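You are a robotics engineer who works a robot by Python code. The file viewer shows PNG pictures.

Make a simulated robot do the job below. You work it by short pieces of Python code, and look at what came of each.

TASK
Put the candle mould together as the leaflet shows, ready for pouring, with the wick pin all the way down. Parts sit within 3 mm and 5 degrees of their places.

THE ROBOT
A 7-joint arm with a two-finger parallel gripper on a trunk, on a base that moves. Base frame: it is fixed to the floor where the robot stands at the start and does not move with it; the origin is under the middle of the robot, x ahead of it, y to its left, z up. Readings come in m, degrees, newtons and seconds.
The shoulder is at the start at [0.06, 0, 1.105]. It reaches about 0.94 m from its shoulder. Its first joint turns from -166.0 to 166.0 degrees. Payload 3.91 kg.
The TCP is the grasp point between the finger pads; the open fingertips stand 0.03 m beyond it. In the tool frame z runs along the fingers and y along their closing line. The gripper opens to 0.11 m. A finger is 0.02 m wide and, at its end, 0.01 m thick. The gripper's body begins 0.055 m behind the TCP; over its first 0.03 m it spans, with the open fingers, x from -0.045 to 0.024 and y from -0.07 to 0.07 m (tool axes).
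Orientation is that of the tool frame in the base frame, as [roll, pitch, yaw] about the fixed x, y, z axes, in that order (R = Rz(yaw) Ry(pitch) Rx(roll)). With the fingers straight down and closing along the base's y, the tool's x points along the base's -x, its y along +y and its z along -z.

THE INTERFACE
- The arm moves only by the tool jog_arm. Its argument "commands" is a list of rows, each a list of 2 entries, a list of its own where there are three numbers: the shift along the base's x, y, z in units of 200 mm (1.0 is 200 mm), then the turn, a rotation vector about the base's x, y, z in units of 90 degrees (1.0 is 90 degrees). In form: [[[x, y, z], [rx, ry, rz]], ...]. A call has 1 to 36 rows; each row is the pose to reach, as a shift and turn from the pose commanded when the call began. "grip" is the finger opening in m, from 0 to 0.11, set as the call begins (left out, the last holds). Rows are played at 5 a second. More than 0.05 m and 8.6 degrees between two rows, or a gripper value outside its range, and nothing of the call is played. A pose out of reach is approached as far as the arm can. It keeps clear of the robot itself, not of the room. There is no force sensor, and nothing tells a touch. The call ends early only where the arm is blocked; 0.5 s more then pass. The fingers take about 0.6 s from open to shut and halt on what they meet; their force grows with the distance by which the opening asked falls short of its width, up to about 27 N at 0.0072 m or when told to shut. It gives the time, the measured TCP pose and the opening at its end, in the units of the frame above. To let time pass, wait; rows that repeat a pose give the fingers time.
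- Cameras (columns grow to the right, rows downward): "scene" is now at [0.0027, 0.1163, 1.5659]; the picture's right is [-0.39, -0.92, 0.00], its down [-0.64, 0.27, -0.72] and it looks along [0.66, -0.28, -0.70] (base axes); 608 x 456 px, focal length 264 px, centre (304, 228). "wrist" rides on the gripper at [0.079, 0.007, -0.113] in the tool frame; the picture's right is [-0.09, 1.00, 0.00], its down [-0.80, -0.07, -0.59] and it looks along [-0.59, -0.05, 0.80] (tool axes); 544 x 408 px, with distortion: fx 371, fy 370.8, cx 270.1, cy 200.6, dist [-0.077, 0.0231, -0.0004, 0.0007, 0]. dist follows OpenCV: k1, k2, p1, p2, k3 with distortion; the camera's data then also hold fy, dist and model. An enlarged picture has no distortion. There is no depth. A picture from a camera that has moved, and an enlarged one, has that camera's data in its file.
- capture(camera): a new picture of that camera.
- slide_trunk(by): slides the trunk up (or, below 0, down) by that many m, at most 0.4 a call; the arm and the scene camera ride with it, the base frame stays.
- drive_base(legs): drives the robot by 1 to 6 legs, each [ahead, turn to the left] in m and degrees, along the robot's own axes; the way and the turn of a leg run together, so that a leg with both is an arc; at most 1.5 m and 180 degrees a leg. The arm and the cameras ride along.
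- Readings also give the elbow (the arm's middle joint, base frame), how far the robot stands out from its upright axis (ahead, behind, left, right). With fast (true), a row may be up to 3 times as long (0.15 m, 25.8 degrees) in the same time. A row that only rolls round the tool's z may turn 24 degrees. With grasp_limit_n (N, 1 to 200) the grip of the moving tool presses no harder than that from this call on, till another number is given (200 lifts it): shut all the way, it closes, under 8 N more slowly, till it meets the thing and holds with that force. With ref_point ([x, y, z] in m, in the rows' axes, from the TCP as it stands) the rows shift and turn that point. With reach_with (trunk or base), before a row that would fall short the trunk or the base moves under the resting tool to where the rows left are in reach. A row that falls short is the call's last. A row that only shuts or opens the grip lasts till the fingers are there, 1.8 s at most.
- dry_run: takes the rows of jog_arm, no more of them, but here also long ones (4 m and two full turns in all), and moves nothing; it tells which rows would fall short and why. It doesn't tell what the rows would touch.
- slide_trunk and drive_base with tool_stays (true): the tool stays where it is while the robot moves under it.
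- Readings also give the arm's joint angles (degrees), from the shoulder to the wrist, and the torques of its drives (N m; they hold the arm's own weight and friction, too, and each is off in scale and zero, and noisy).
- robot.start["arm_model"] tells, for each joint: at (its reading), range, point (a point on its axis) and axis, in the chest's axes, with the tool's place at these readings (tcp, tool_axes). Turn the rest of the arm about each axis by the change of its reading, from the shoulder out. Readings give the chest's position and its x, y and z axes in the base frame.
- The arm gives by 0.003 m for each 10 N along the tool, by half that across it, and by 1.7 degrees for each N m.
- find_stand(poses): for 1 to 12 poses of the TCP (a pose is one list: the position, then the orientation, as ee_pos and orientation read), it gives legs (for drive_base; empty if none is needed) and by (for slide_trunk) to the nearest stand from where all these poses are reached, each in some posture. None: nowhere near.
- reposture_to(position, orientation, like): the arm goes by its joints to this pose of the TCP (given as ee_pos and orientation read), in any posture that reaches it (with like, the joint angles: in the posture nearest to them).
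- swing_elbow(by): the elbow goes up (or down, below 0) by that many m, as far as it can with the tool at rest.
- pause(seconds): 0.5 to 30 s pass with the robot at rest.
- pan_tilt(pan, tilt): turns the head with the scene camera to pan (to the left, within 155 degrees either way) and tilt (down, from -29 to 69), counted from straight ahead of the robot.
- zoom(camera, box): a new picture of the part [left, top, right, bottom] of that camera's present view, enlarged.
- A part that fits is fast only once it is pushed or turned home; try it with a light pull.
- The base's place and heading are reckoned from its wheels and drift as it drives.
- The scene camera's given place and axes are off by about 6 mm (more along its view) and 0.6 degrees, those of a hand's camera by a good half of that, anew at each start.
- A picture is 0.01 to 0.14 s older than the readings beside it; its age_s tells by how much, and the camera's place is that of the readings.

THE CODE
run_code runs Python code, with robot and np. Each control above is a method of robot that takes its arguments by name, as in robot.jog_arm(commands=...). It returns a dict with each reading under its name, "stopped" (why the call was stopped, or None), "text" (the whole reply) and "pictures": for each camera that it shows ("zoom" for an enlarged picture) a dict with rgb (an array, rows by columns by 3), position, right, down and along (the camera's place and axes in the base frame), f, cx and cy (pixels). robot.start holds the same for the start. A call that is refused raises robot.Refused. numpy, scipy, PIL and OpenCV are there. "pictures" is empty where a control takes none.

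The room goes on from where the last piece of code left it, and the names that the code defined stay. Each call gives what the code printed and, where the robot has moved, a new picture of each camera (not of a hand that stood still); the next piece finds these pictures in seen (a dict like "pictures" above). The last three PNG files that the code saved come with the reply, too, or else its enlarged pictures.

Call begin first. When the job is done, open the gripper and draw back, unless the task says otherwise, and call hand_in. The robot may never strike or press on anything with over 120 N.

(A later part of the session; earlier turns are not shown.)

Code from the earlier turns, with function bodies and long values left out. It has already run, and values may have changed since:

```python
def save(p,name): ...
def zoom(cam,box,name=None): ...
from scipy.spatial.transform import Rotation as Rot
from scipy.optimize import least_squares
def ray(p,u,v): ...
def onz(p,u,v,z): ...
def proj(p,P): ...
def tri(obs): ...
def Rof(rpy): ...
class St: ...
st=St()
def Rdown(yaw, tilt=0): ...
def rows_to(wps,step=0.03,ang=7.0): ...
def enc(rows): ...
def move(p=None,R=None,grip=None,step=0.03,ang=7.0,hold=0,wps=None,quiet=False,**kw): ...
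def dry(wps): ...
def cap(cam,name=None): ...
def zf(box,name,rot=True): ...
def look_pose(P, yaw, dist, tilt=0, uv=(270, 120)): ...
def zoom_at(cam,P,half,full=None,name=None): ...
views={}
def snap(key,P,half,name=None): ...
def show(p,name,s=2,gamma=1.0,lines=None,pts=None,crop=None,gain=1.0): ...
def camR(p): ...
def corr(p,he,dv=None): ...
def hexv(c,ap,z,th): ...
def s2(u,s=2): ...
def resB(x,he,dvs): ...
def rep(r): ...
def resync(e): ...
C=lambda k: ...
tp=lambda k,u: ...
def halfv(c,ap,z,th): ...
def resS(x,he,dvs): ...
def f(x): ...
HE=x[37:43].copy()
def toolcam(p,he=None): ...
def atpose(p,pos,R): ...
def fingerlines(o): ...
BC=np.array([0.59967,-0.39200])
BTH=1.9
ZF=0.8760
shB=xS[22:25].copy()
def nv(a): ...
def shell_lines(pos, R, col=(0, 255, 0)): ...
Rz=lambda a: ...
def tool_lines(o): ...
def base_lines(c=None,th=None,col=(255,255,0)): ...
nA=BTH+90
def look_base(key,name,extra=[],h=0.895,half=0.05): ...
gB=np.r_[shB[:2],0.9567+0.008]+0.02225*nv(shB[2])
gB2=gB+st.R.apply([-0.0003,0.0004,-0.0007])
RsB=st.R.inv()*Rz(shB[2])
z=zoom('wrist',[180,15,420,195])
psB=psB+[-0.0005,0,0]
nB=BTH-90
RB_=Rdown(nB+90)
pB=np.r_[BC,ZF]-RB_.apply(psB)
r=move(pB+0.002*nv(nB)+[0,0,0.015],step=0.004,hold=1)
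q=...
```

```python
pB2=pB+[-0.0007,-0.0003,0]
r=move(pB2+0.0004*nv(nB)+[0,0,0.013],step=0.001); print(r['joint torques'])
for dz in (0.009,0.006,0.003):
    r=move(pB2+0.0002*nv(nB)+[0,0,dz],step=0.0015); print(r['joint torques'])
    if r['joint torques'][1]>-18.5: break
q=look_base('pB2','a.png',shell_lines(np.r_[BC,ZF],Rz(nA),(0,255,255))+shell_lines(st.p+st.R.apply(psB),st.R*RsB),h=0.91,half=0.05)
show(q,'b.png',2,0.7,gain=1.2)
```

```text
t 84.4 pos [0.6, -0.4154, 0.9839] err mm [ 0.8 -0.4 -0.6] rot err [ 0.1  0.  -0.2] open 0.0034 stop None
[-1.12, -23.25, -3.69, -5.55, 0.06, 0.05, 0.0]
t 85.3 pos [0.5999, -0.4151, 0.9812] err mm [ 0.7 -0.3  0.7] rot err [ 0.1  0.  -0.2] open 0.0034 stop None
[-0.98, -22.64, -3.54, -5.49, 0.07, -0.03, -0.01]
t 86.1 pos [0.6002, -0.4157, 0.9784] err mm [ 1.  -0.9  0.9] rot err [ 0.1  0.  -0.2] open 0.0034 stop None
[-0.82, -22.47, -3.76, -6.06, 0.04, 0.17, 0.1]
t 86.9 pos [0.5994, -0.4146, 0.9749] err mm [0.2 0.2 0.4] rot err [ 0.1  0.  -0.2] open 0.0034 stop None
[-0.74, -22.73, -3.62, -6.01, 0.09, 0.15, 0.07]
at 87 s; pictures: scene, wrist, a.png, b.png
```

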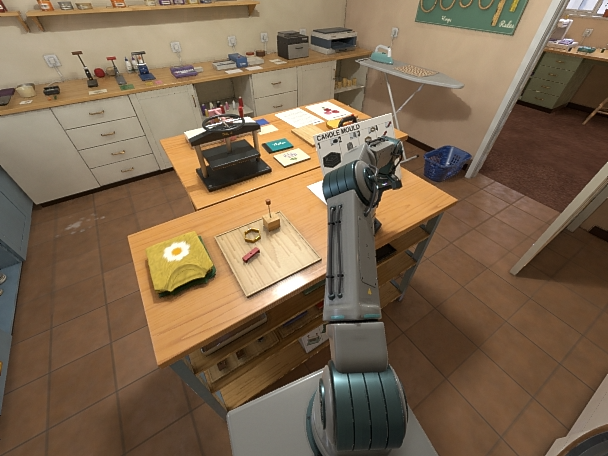

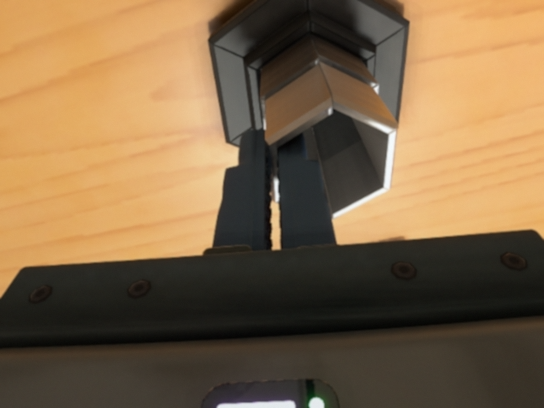

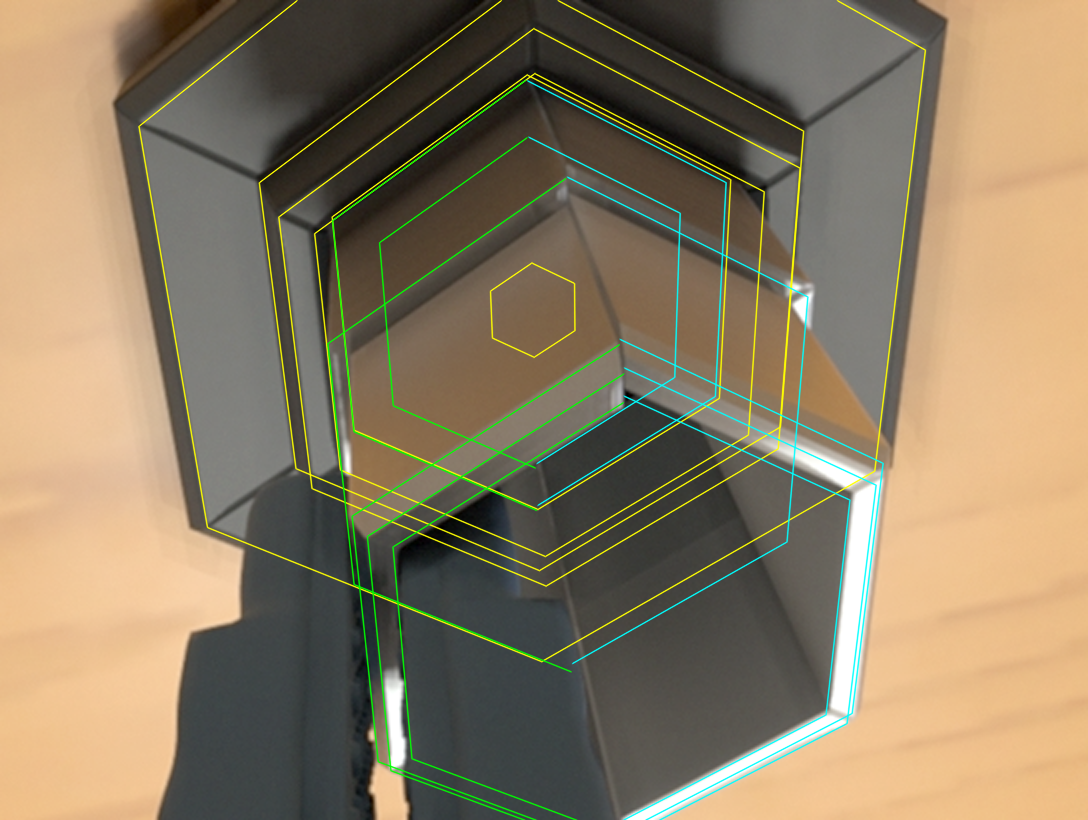

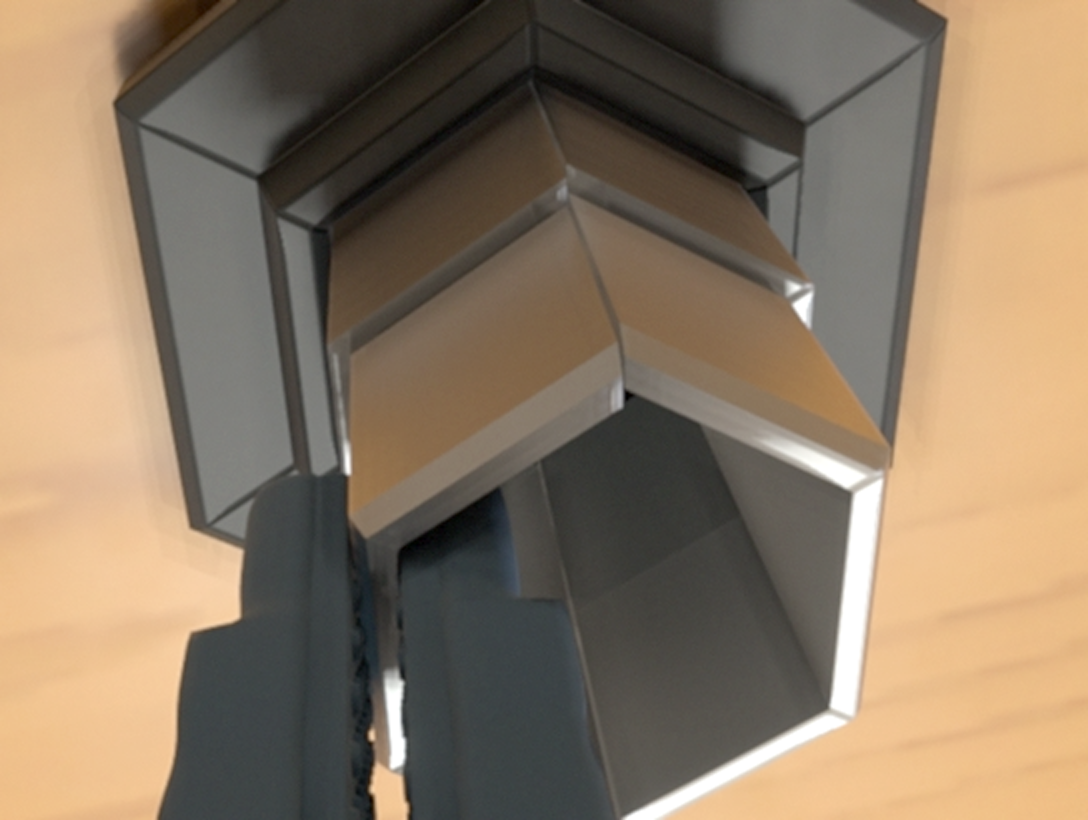

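```python
for dz in (0.001,-0.0002,-0.001):
    r=move(pB2+0.0002*nv(nB)+[0,0,dz],step=0.001); print(r['joint torques'])
    if r['joint torques'][1]>-20.5: break
r=move(grip=0.008,hold=3); print(r['joint torques'])
r=move(grip=0.014,hold=2)
move(st.p+[0,0,0.04],step=0.01)
MC=np.r_[BC,0.93]
move(st.p+[0,0,0.02],quiet=True)
p,R=look_pose(MC,0,0.22,tilt=10,uv=(270,120)); print(p)
move(p,R,grip=0.08)
q=look_base('m0','a.png',shell_lines(np.r_[BC,ZF],Rz(nA),(0,255,255))+shell_lines(np.r_[BC,ZF],Rz(nB)),h=0.92,half=0.06)
show(q,'b.png',2,0.7,gain=1.2)
```

```text
t 88.1 pos [0.6004, -0.415, 0.9733] err mm [ 1.2 -0.2  0.8] rot err [ 0.01 -0.2  -0.2 ] open 0.0034 stop None
[-1.08, -21.98, -3.78, -5.01, -0.18, 0.25, 0.05]
t 88.7 pos [0.6005, -0.4151, 0.9733] err mm [ 1.3 -0.3  2. ] rot err [ 0.01 -0.2  -0.2 ] open 0.0034 stop None
[-0.58, -19.53, -3.03, -4.61, 0.02, -0.07, 0.01]
t 89.9 pos [0.5992, -0.4143, 0.9706] err mm [-0.   0.5 -0.7] rot err [ 0.01 -0.2  -0.2 ] open 0.0086 stop None
[-0.84, -22.49, -3.7, -5.39, -0.01, 0.12, 0.05]
t 90.9 pos [0.5992, -0.4143, 0.9706] err mm [-0.   0.5 -0.7] rot err [ 0.01 -0.2  -0.2 ] open 0.0133 stop None
t 92.1 pos [0.5988, -0.4146, 1.011] err mm [-0.4  0.2 -0.3] rot err [ 0.01 -0.2  -0.2 ] open 0.0133 stop None
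[ 0.57337891 -0.39145267  1.01419877]
t 93.6 pos [0.5728, -0.3908, 1.0142] err mm [-0.6  0.7  0. ] rot err [ 0.2  -0.3   0.04] open 0.0804 stop None
at 94 s; pictures: scene, wrist, a.png, b.png
```

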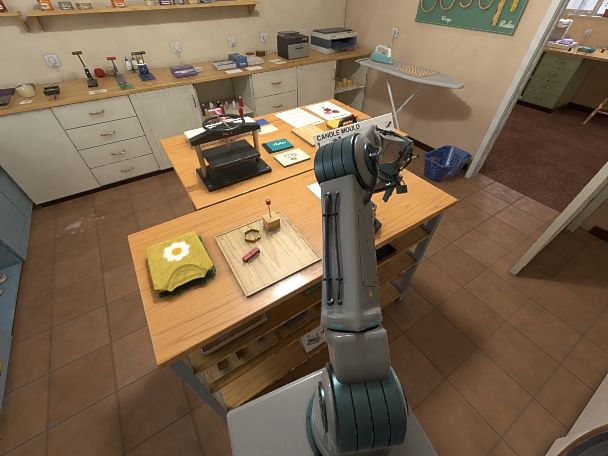

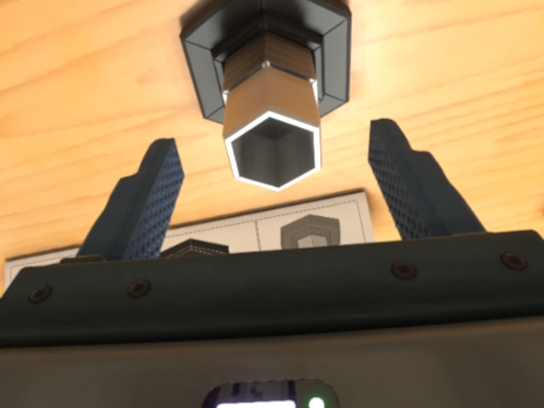

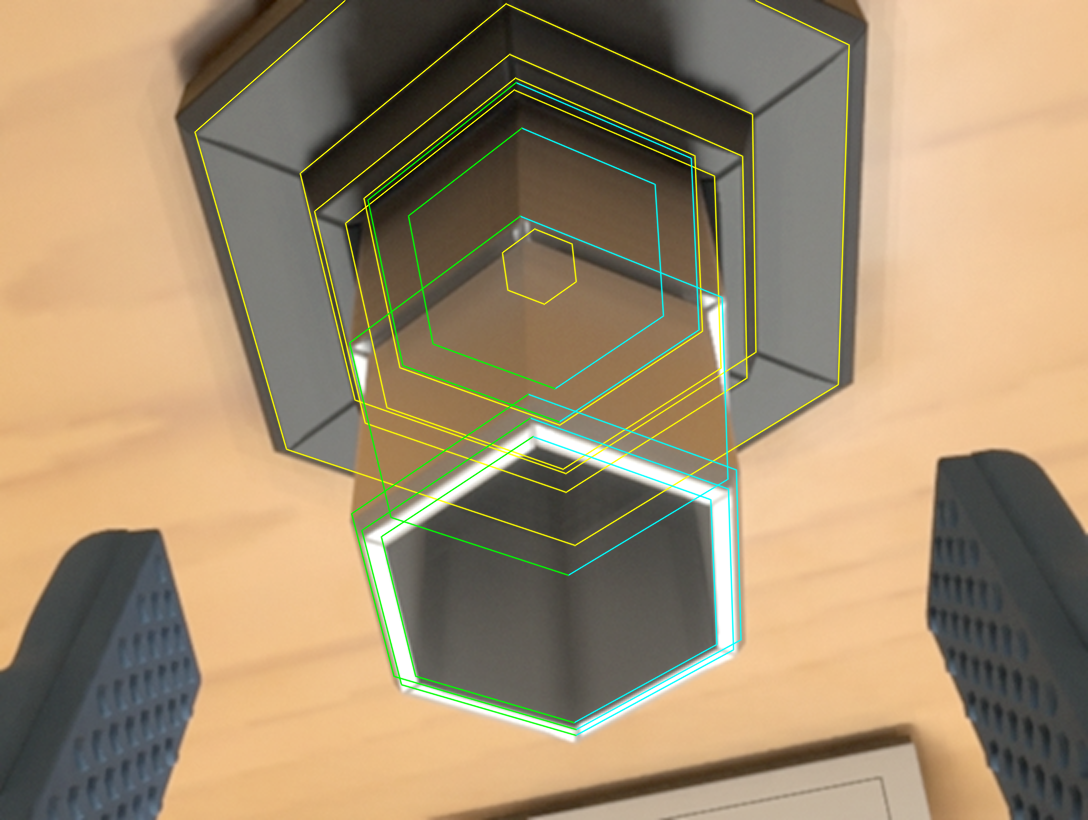

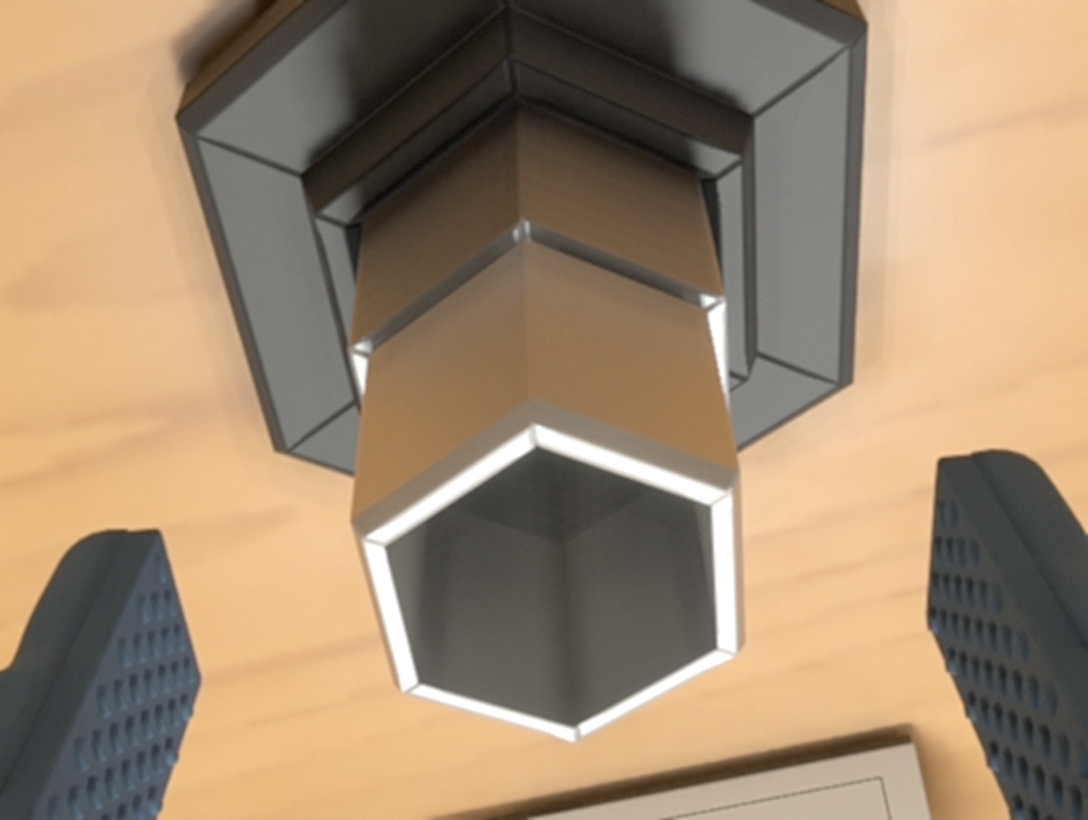

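```python
move(st.p+[0,0,0.06],quiet=True)
move([0.58,-0.02,1.07],Rdown(0,10))
PN=np.array([0.725,-0.05,0.93])
p,R=look_pose(PN,0,0.30,tilt=25,uv=(270,125)); print(p)
move(p,R); z=snap('n0',PN,0.085); show(z,'a.png',2)
RG=np.array([0.70,0.03,0.875])
p,R=look_pose(RG,0,0.24,tilt=15,uv=(270,130)); print(p)
move(p,R); z=snap('r0',RG,0.04); show(z,'b.png',2)
BR=np.array([0.615,0.055,0.875])
p,R=look_pose(BR,0,0.22,tilt=25,uv=(270,130)); print(p)
move(p,R); z=snap('d0',BR,0.04); show(z,'c.png',2)
```

```text
t 98.0 pos [0.5801, -0.0194, 1.0709] err mm [0.1 0.6 0.9] rot err [-0.1  -0.2   0.08] open 0.0804 stop None
[ 0.61475126 -0.04640186  1.05376976]
t 99.1 pos [0.6155, -0.0463, 1.0547] err mm [0.7 0.1 0.9] rot err [0.09 0.2  0.04] open 0.0804 stop None
[0.64907878 0.03172341 0.96806394]
t 101.0 pos [0.6488, 0.033, 0.9692] err mm [-0.3  1.3  1.1] rot err [-0.39 -0.2  -0.1 ] open 0.0804 stop None
[0.56416385 0.05599646 0.94515491]
t 102.7 pos [0.5667, 0.0575, 0.9454] err mm [2.5 1.5 0.2] rot err [-0.18  0.   -0.28] open 0.0804 stop None
at 103 s; pictures: scene, wrist, a.png, b.png, c.png
```

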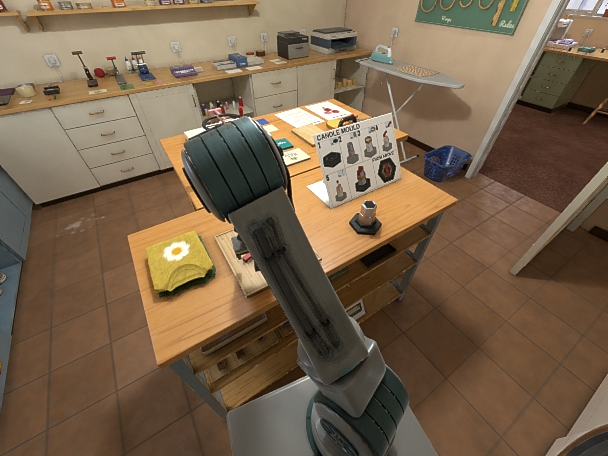

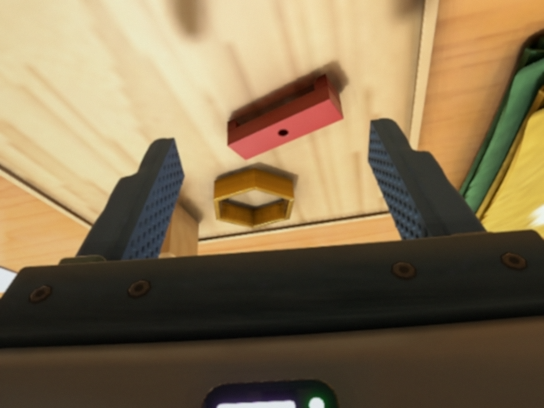

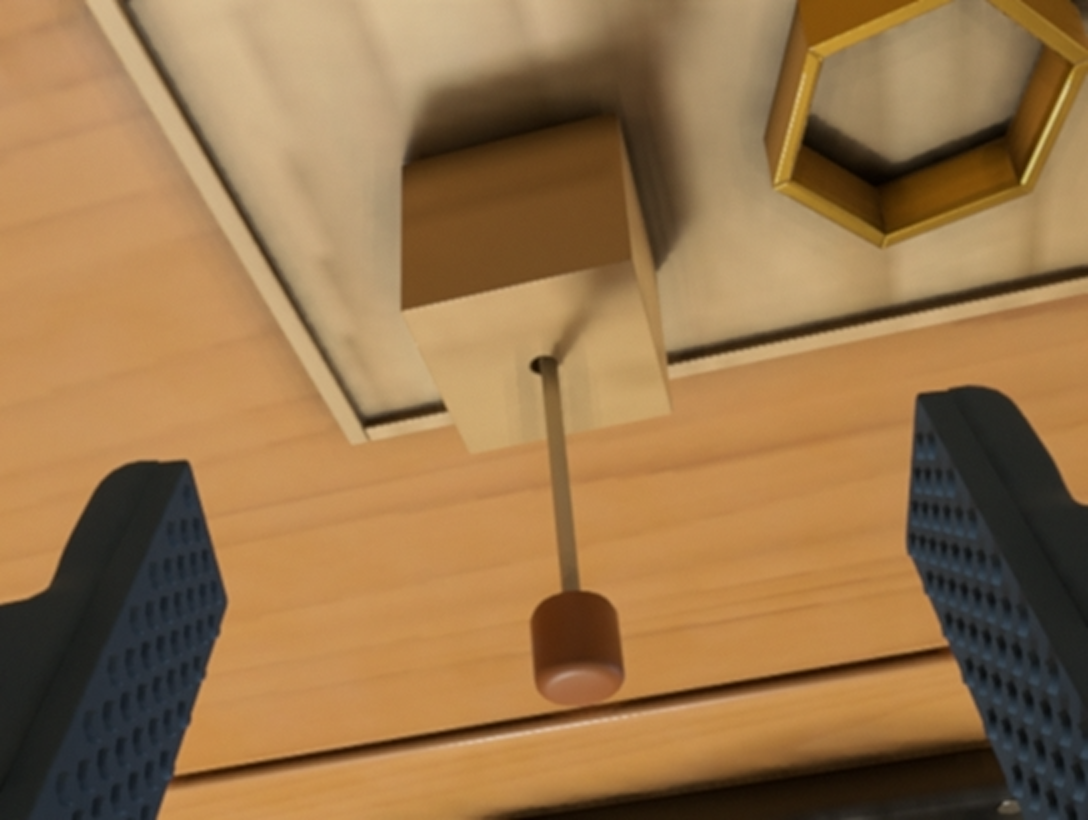

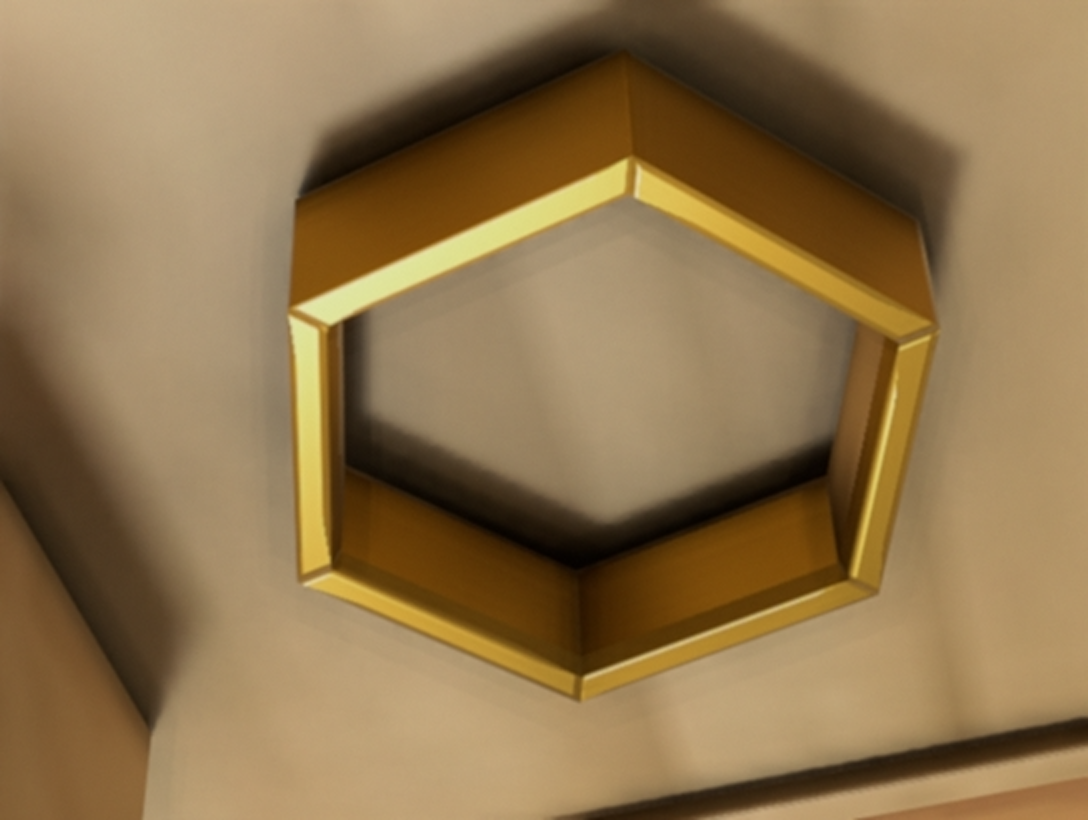

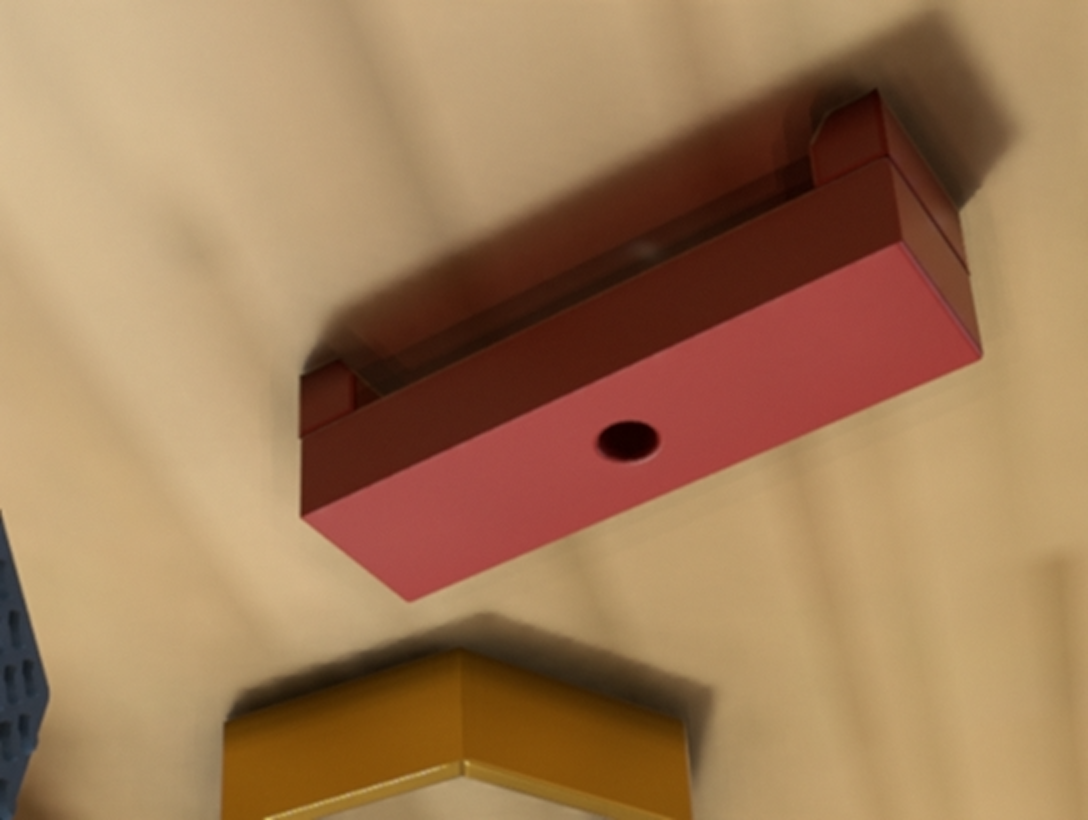

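```python
p,R=look_pose(BR,-70,0.22,tilt=5,uv=(270,130)); print(p)
move(p,R); z=snap('d1',BR,0.04); show(z,'a.png',2)
p,R=look_pose(RG,-70,0.24,tilt=5,uv=(270,130)); print(p)
move(p,R); z=snap('r1',RG,0.04); show(z,'b.png',2)
p,R=look_pose(PN+[0,0,0.01],-70,0.27,tilt=25,uv=(270,125)); print(p)
move(st.p+[0,0,0.05],quiet=True)
move(p,R); z=snap('n1',PN+[0,0,0.01],0.07); show(z,'c.png',2)
```

```text
[0.60780451 0.07768291 0.95831104]
t 105.8 pos [0.6073, 0.0771, 0.9589] err mm [-0.5 -0.6  0.6] rot err [-0.13  0.06 -0.11] open 0.0804 stop None
[0.68999516 0.06252699 0.97549247]
t 107.3 pos [0.6898, 0.0629, 0.9761] err mm [-0.2  0.4  0.6] rot err [-0.22  0.03 -0.01] open 0.0804 stop None
[0.69753084 0.03289247 1.04449019]
t 109.7 pos [0.6971, 0.0335, 1.0451] err mm [-0.4  0.6  0.6] rot err [-0.22  0.02  0.16] open 0.0804 stop None
at 110 s; pictures: scene, wrist, a.png, b.png, c.png
```

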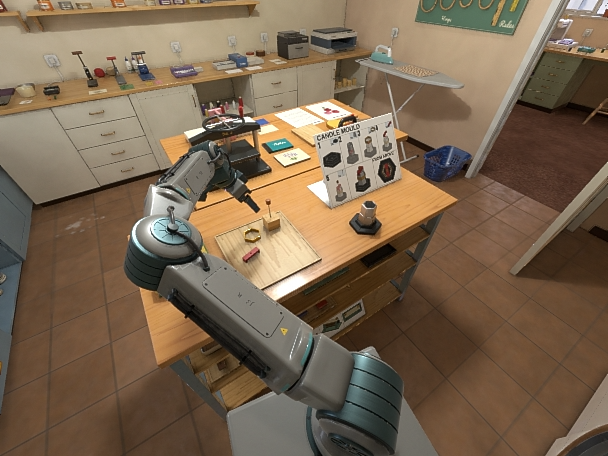

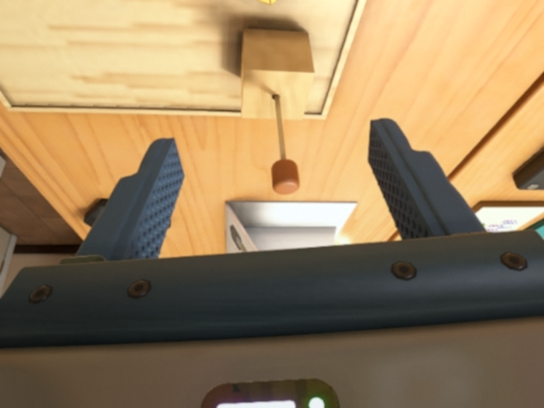

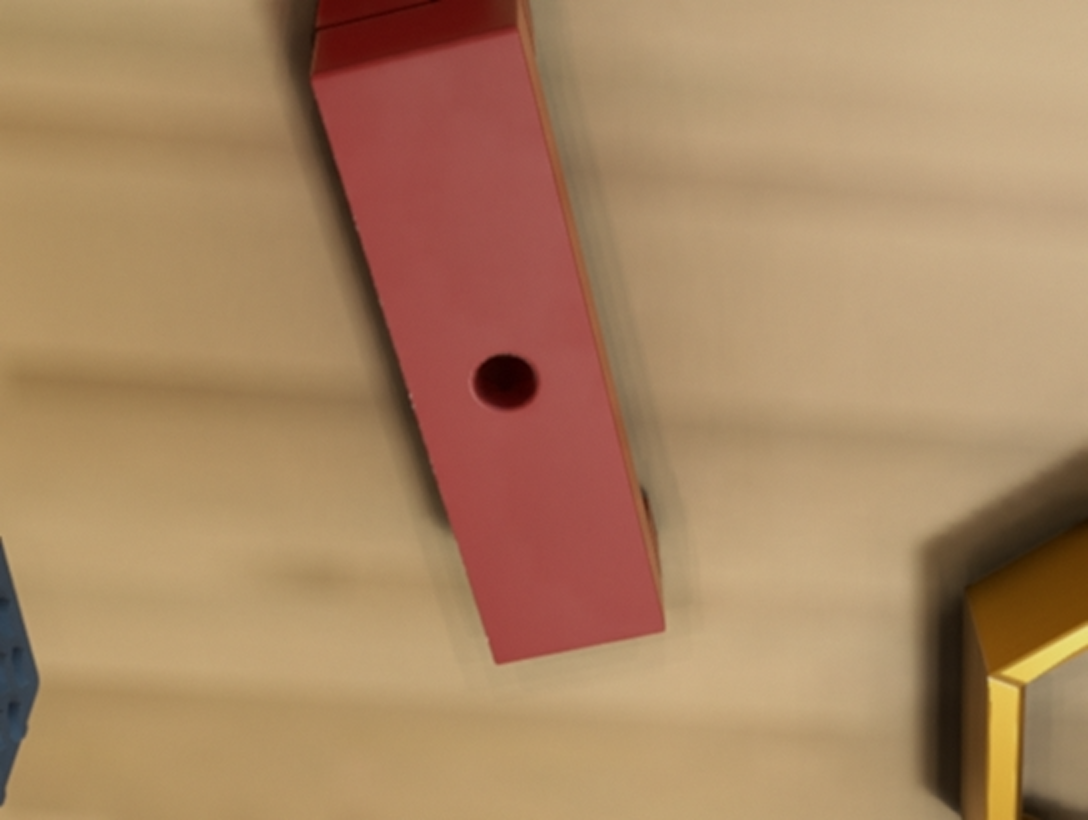

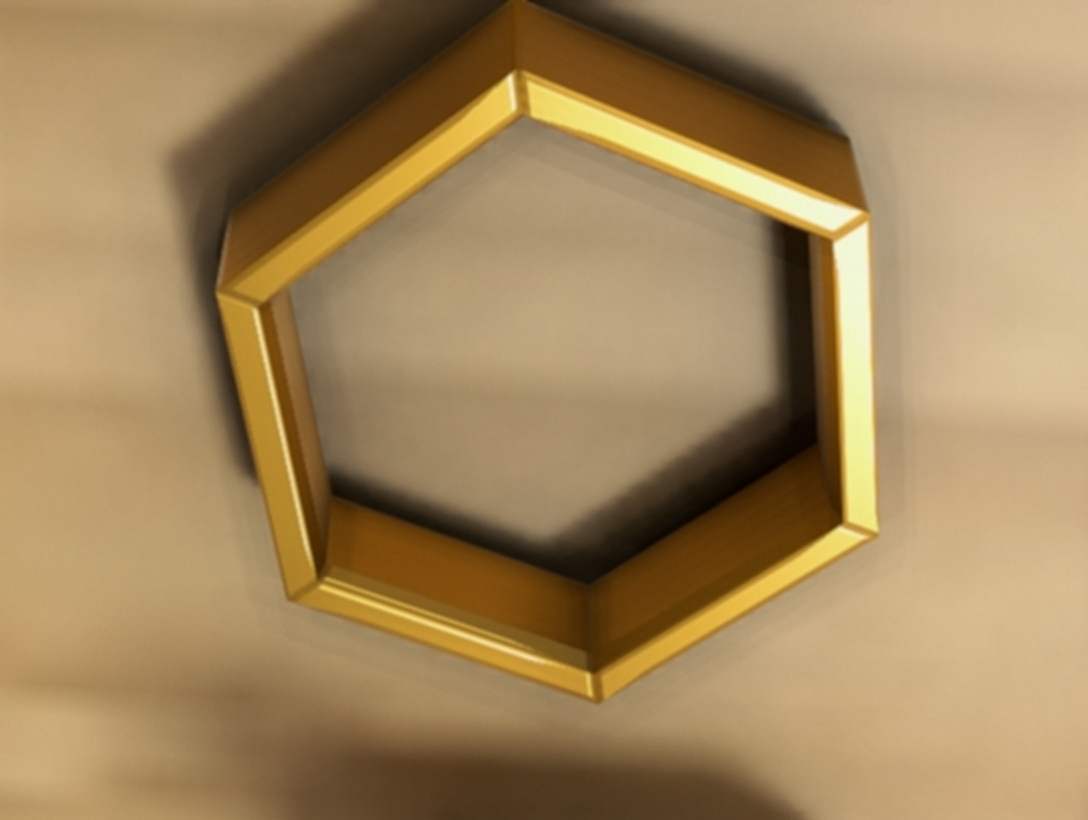

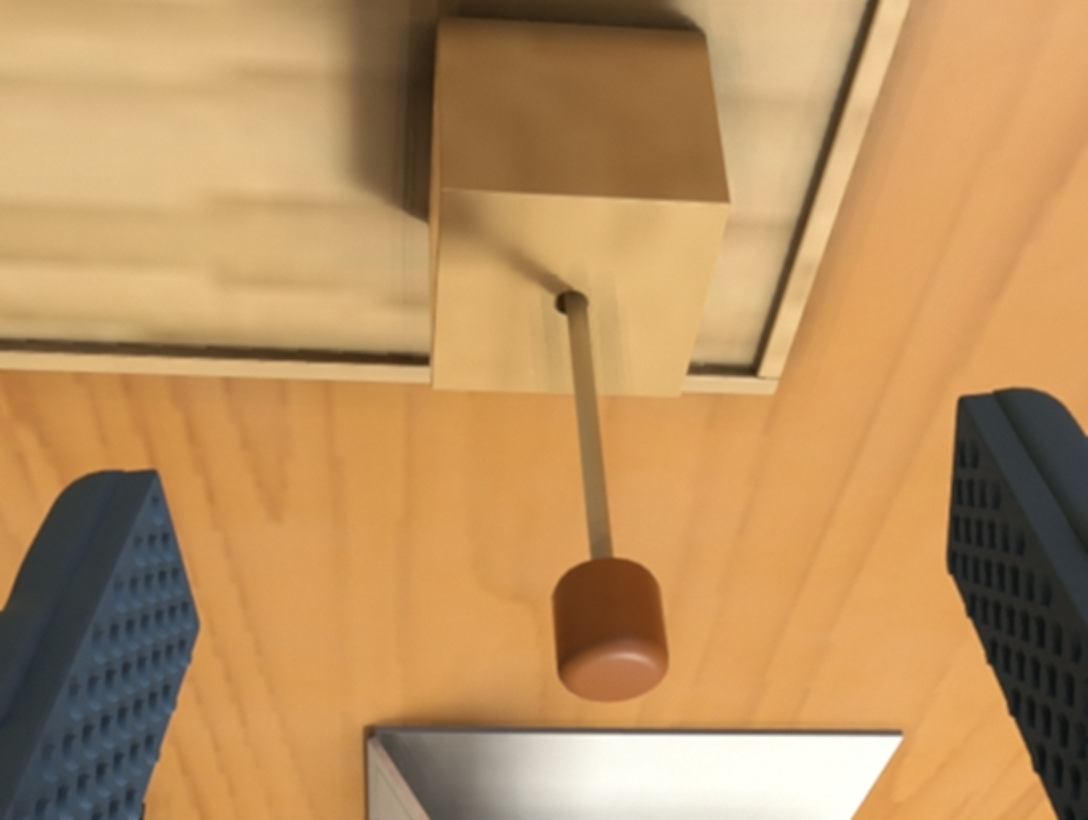

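```python
def Cm(k):
    v=views[k]; a=corr(v['z'],HE); b=atpose(v['z'],v['cp'],v['cR']); c=atpose(v['z'],v['p'],v['R'])
    q=dict(a); q['position']=(a['position']+b['position']+c['position'])/3
    M=Rot.concatenate([camR(a),camR(b),camR(c)]).mean().as_matrix(); q['right'],q['down'],q['along']=M[:,0],M[:,1],M[:,2]
    return q
def fit(model,x0,obs,scale,prior=lambda x:[],camf=Cm,sig=(.0005,.0012)):
    ks=list(obs); n=len(x0); cams={k:camf(k) for k in ks}
    def f(x):
        M=model(x[:n]); out=list(prior(x[:n]))
        for i,k in enumerate(ks):
            dv=x[n+6*i:n+6*i+6]; q=corr(cams[k],dv)
            for nme,us in obs[k].items():
                uv=proj(q,M[nme])
                for u in us:
                    d=uv-s2(u); out+=list(d[np.argmin((d**2).sum(1))]/0.9)
            out+=list(dv/np.array([sig[0]]*3+[sig[1]]*3))
        return np.array(out)
    s=least_squares(f,np.r_[x0,np.zeros(6*len(ks))],x_scale=np.r_[scale,[.001]*6*len(ks)])
    print('rms',np.sqrt(np.mean(s.fun**2)).round(2),'dv',(s.x[n:]*1000).round(1))
    return s.x[:n]
obsR={'r0':dict(TO=[(632,154),(939,327),(879,594),(580,701),(299,582),(289,312)],TI=[(633,196),(897,343),(849,576),(580,675),(331,567),(327,325)],BO=[(626,52),(919,222),(296,201)],BI=[(580,568),(346,469),(828,478)]),
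'r1':dict(TO=[(518,68),(870,212),(879,535),(598,703),(288,599),(216,292)],TI=[(523,115),(833,239),(843,523),(596,672),(320,577),(260,305)],BO=[(849,138),(232,212)],BI=[(588,582),(332,495),(817,443)])}
mR=lambda x:dict(TO=hexv(x,x[3],x[4],x[2]),TI=hexv(x,x[5],x[4],x[2]),BO=hexv(x,x[3],x[6],x[2]),BI=hexv(x,x[7],x[8],x[2]))
a=onz(Cm('r0'),*s2((632,154)),0.885); b=onz(Cm('r0'),*s2((580,701)),0.885); c=(a+b)/2
xR=fit(mR,[c[0],c[1],np.degrees(np.arctan2(*(b-a)[1::-1])),.029,.885,.026,.869,.0245,.872],obsR,[.001,.001,1]+[.001]*6,prior=lambda x:[(x[6]-0.8692)/0.0007]); print(xR.round(4))
def box(c,th,L,Wd,z):
    u=nv(th);w=nv(th+90); return np.array([np.r_[c[0],c[1],z]+a*L*u+b*Wd*w for a,b in((1,1),(1,-1),(-1,-1),(-1,1))])
mD=lambda x:dict(T=box(x,x[2],x[3],x[4],x[5]),U=box(x,x[2],x[3],x[4],x[6]),B=box(x,x[2],x[3],x[4],x[7]),LI=box(x,x[2],x[8],x[4],x[6]),LB=box(x,x[2],x[9],x[4],x[7]),H=np.array([[x[0],x[1],x[5]]]))
obsD={'d0':dict(T=[(301,516),(899,242),(983,356),(409,602)],U=[(300,438),(888,156),(969,273)],B=[(301,376),(877,89),(960,208)],LI=[(354,411),(813,189)],LB=[(339,359),(826,114)],H=[(628,441)]),'d1':dict(T=[(312,78),(517,28),(665,630),(497,664)],U=[(316,30)],H=[(505,381)])}
a=onz(Cm('d1'),*s2((312,78)),0.887); b=onz(Cm('d1'),*s2((497,664)),0.887); c=onz(Cm('d1'),*s2((505,381)),0.887)
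xD=fit(mD,[c[0],c[1],np.degrees(np.arctan2(*(a-b)[1::-1])),.031,.008,.887,.878,.869,.0245,.026],obsD,[.001,.001,1]+[.001]*7,prior=lambda x:[(x[7]-0.8692)/0.0007]); print(xD.round(4))
print('hole d',np.linalg.norm(onz(Cm('d1'),*s2((471,381)),xD[5])-onz(Cm('d1'),*s2((539,381)),xD[5])))
print('pin top',tri([(Cm('n0'),*s2((581,684))),(Cm('n1'),*s2((613,675)))]))
print('block hole',tri([(Cm('n0'),*s2((544,365))),(Cm('n1'),*s2((572,303)))]))
```

```text
rms 0.75 dv [ 0.  -0.1 -0.1 -0.5 -0.4  0.4  0.1  0.1  0.1 -0.2  0.6 -0.4]
[ 0.6999  0.0345 -8.1472  0.0293  0.8848  0.0258  0.8693  0.0249  0.8705]
rms 0.65 dv [-0.3 -0.   0.5 -0.3 -0.6  0.4 -0.3 -0.1 -0.5 -0.1  0.1 -0.3]
[6.082000e-01 6.150000e-02 1.184362e+02 3.160000e-02 8.800000e-03
 8.867000e-01 8.770000e-01 8.691000e-01 2.480000e-02 2.690000e-02]
hole d 0.006251620606486716
pin top (array([ 0.73122717, -0.04698772,  0.99479596]), [array([-0.2,  0.8]), array([-0.4, -1. ])])
block hole (array([ 0.73002417, -0.05032853,  0.91378059]), [array([-0.2,  0.4]), array([-0.2, -0.4])])
at 110 s; pictures: none, as the robot has not moved
```

```python
RC=np.r_[xR[:2],0.8692]; RTH=xR[2]
for u in ((1088,720),(560,815)):
    P=onz(Cm('r0'),*s2(u),0.8692); print(P, (P-RC)@nv(RTH+30))
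RP=[(.0293,.0155),(.0258,.0155),(.0293,0)]
def ring_lines(pos,R,col=(0,255,0)):
    return [(R.apply(np.vstack([h,h[:1]]))+pos,col) for h in (hexv((0,0),a,z,0) for a,z in RP)]
yR=RTH-60
gR=RC+[0,0,0.0325]
move([0.685,0.055,1.03],Rdown(yR),grip=0.072)
move(gR+[0,0,0.09],quiet=True)
print(st.last['joint angles'])
r=move(gR+[0,0,0.04],step=0.015,hold=1)
z=snap('gR',RC+[0,0,.01],0.05)
show(atpose(z,st.p,st.R),'a.png',2,lines=ring_lines(RC,Rz(RTH)))
zoom('scene',[215,170,305,260],'b.png');
```

```text
[0.76049922 0.08856933 0.8692    ] 0.0763112010504996
[0.77055858 0.02519176 0.8692    ] 0.06205710600356417
t 111.3 pos [0.6864, 0.0546, 1.031] err mm [ 1.4 -0.4  1. ] rot err [0.15 0.17 0.05] open 0.0725 stop None
[-30.3, 62.5, -58.1, 67.6, 51.3, 75.2, 44.0]
t 113.3 pos [0.7006, 0.0342, 0.9415] err mm [ 0.7 -0.3 -0.2] rot err [0.15 0.17 0.05] open 0.0725 stop None
at 114 s; pictures: scene, wrist, a.png, b.png
```

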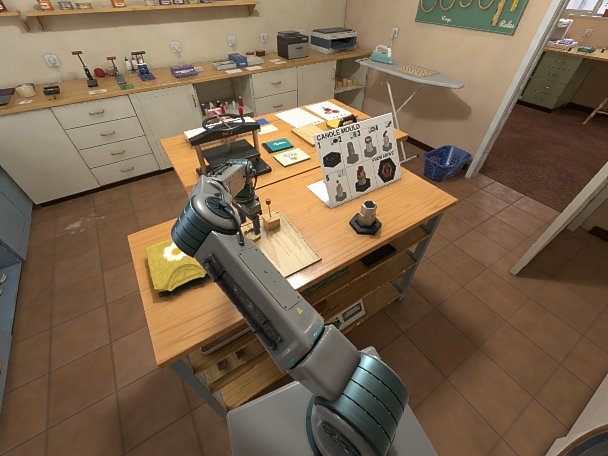

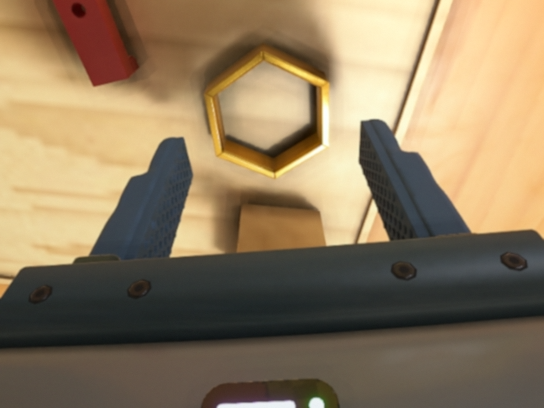

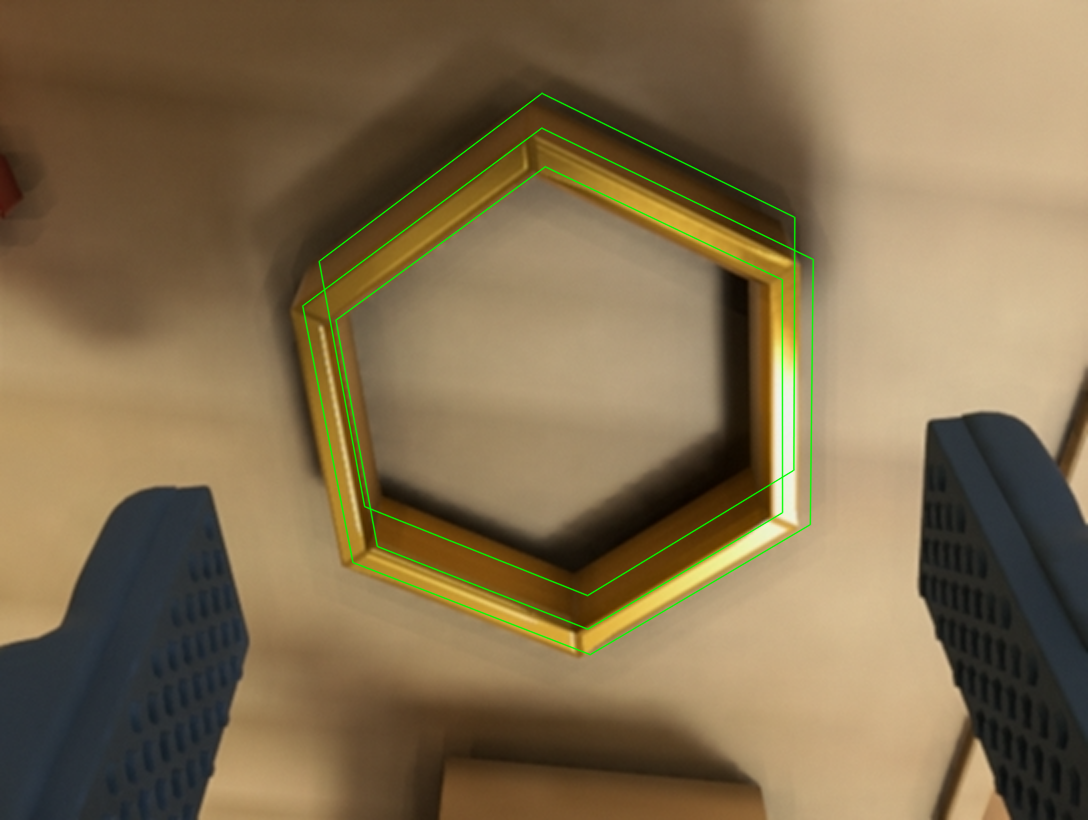

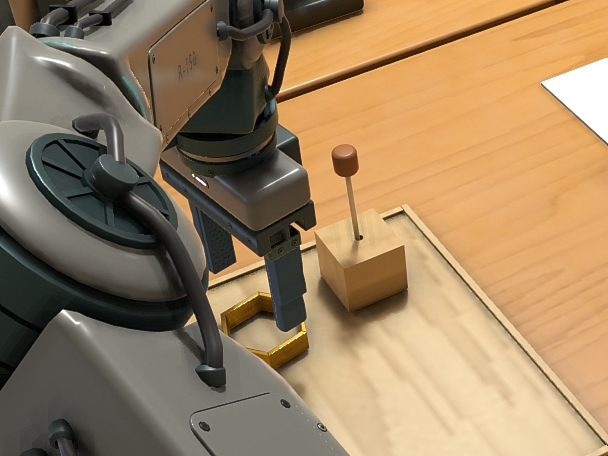

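```python
gR2=gR+st.R.apply([-0.0005,-0.0012,0])
move(gR2+[0,0,0.035],quiet=True)
r=move(gR2,step=0.008,hold=1); print(r['joint torques'])
move(grip=0.063,hold=2)
RsR=st.R.inv()*Rz(RTH); psR=st.R.inv().apply(RC-gR)
z=zoom('wrist',[150,50,390,230]); show(toolcam(z),'a.png',2,lines=ring_lines(psR,RsR))
move(grip=0.045,hold=4)
move(st.p+[0,0,0.02],step=0.007)
zR=zoom('wrist',[150,50,390,230]); show(toolcam(zR),'b.png',2,lines=ring_lines(psR,RsR))
```

```text
t 115.7 pos [0.7, 0.0323, 0.9019] err mm [ 1.  -1.3  0.2] rot err [0.15 0.17 0.05] open 0.0725 stop None
[-0.57, -20.9, -5.15, -4.15, 0.09, 0.09, 0.07]
t 116.7 pos [0.6999, 0.0321, 0.9017] err mm [ 0.9 -1.5  0. ] rot err [0.15 0.17 0.05] open 0.0631 stop None
t 118.1 pos [0.7, 0.0321, 0.9016] err mm [ 1.  -1.5 -0.1] rot err [0.06 0.13 0.05] open 0.0584 stop None
t 119.1 pos [0.6997, 0.0343, 0.9209] err mm [ 0.7  0.7 -0.8] rot err [0.15 0.17 0.05] open 0.0584 stop None
at 119 s; pictures: scene, wrist, a.png, b.png
```

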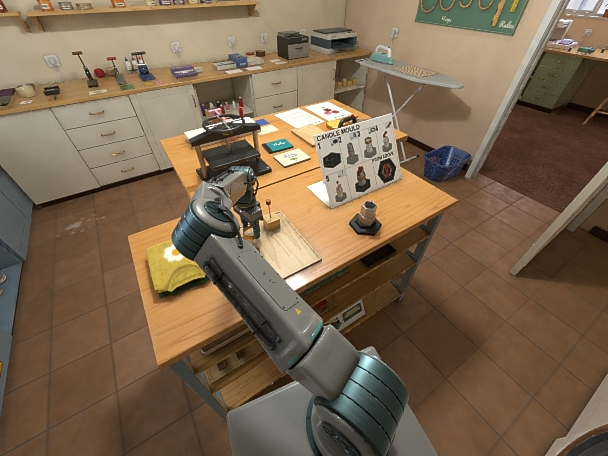

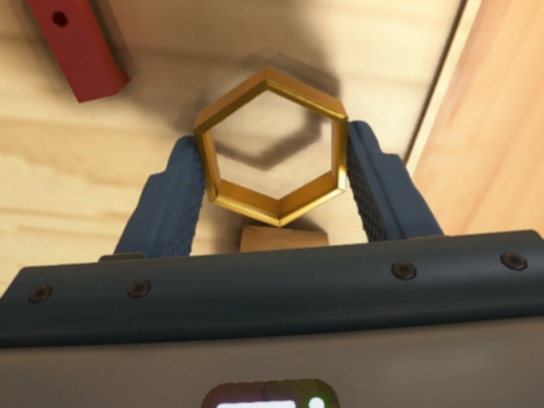

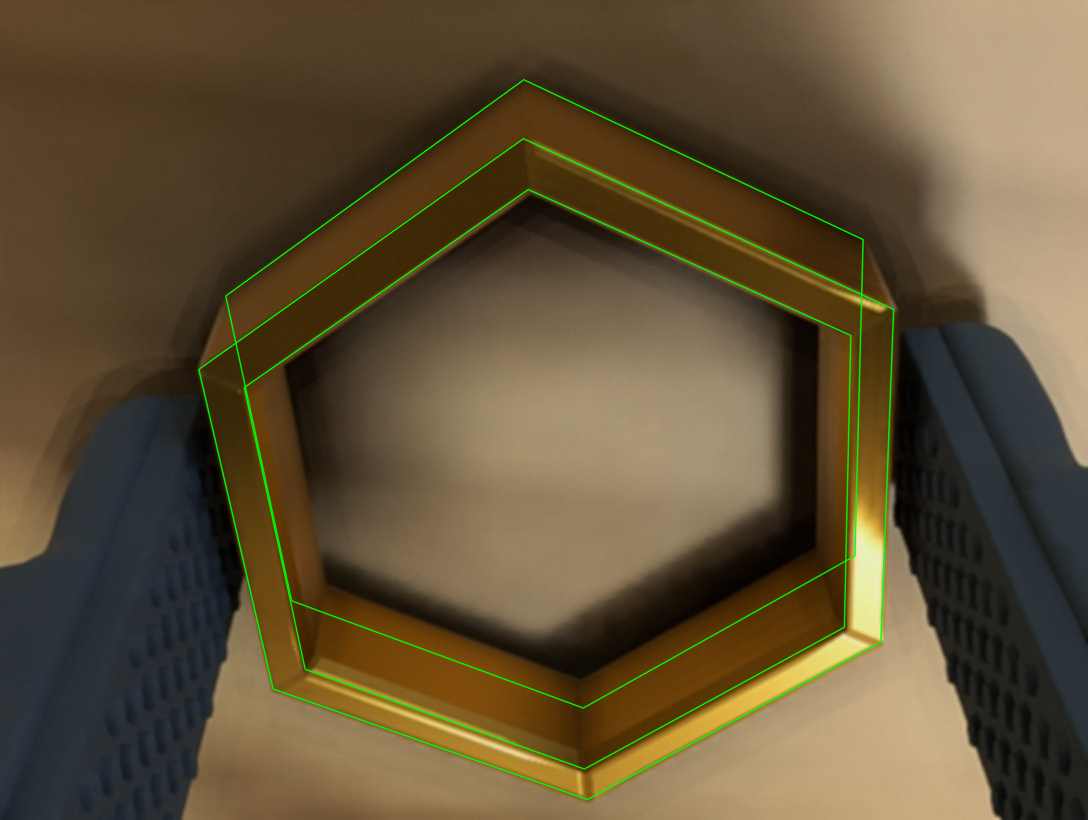

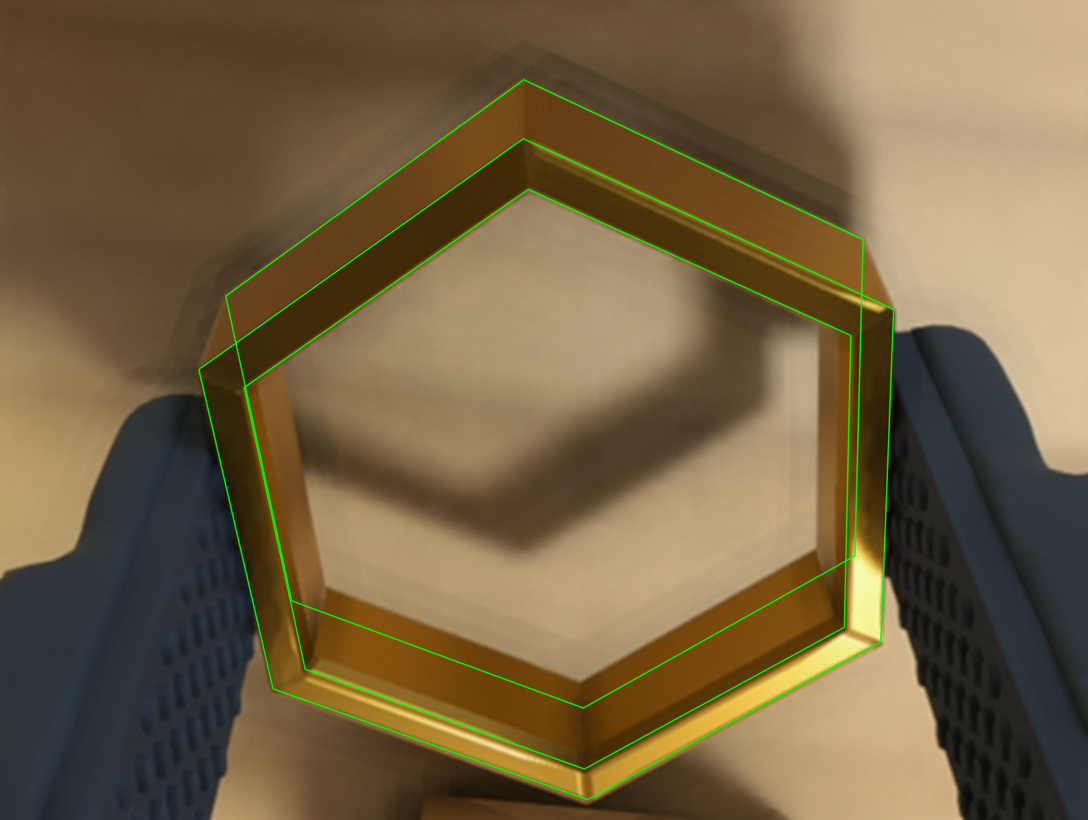

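```python
move(st.p+[0,0,0.06],quiet=True)
move(wps=[(np.array([0.66,0.045,1.05]),st.R),(np.array([0.58,-0.1,1.06]),Rdown(-30)),(np.r_[BC,1.05],Rdown(BTH))])
pR=np.r_[BC,ZF+0.0455+0.0325]
move(pR+[0,0,0.042+0.006],step=0.012,hold=1)
def mould_lines(): return shell_lines(np.r_[BC,ZF],Rz(nA),(0,255,255))+shell_lines(np.r_[BC,ZF],Rz(nB),(0,255,255))
q=look_base('pR0','a.png',mould_lines()+ring_lines(st.p+st.R.apply(psR),st.R*RsR),h=0.955,half=0.045)
show(q,'b.png',2,0.7,gain=1.2)
```

```text
t 124.3 pos [0.6005, -0.3915, 1.0522] err mm [0.8 0.5 2.2] rot err [ 0.2  -0.09 -0.1 ] open 0.0584 stop None
t 125.6 pos [0.5997, -0.3911, 1.0032] err mm [0.  0.9 1.2] rot err [ 0.21 -0.19 -0.1 ] open 0.0584 stop None
at 126 s; pictures: scene, wrist, a.png, b.png
```

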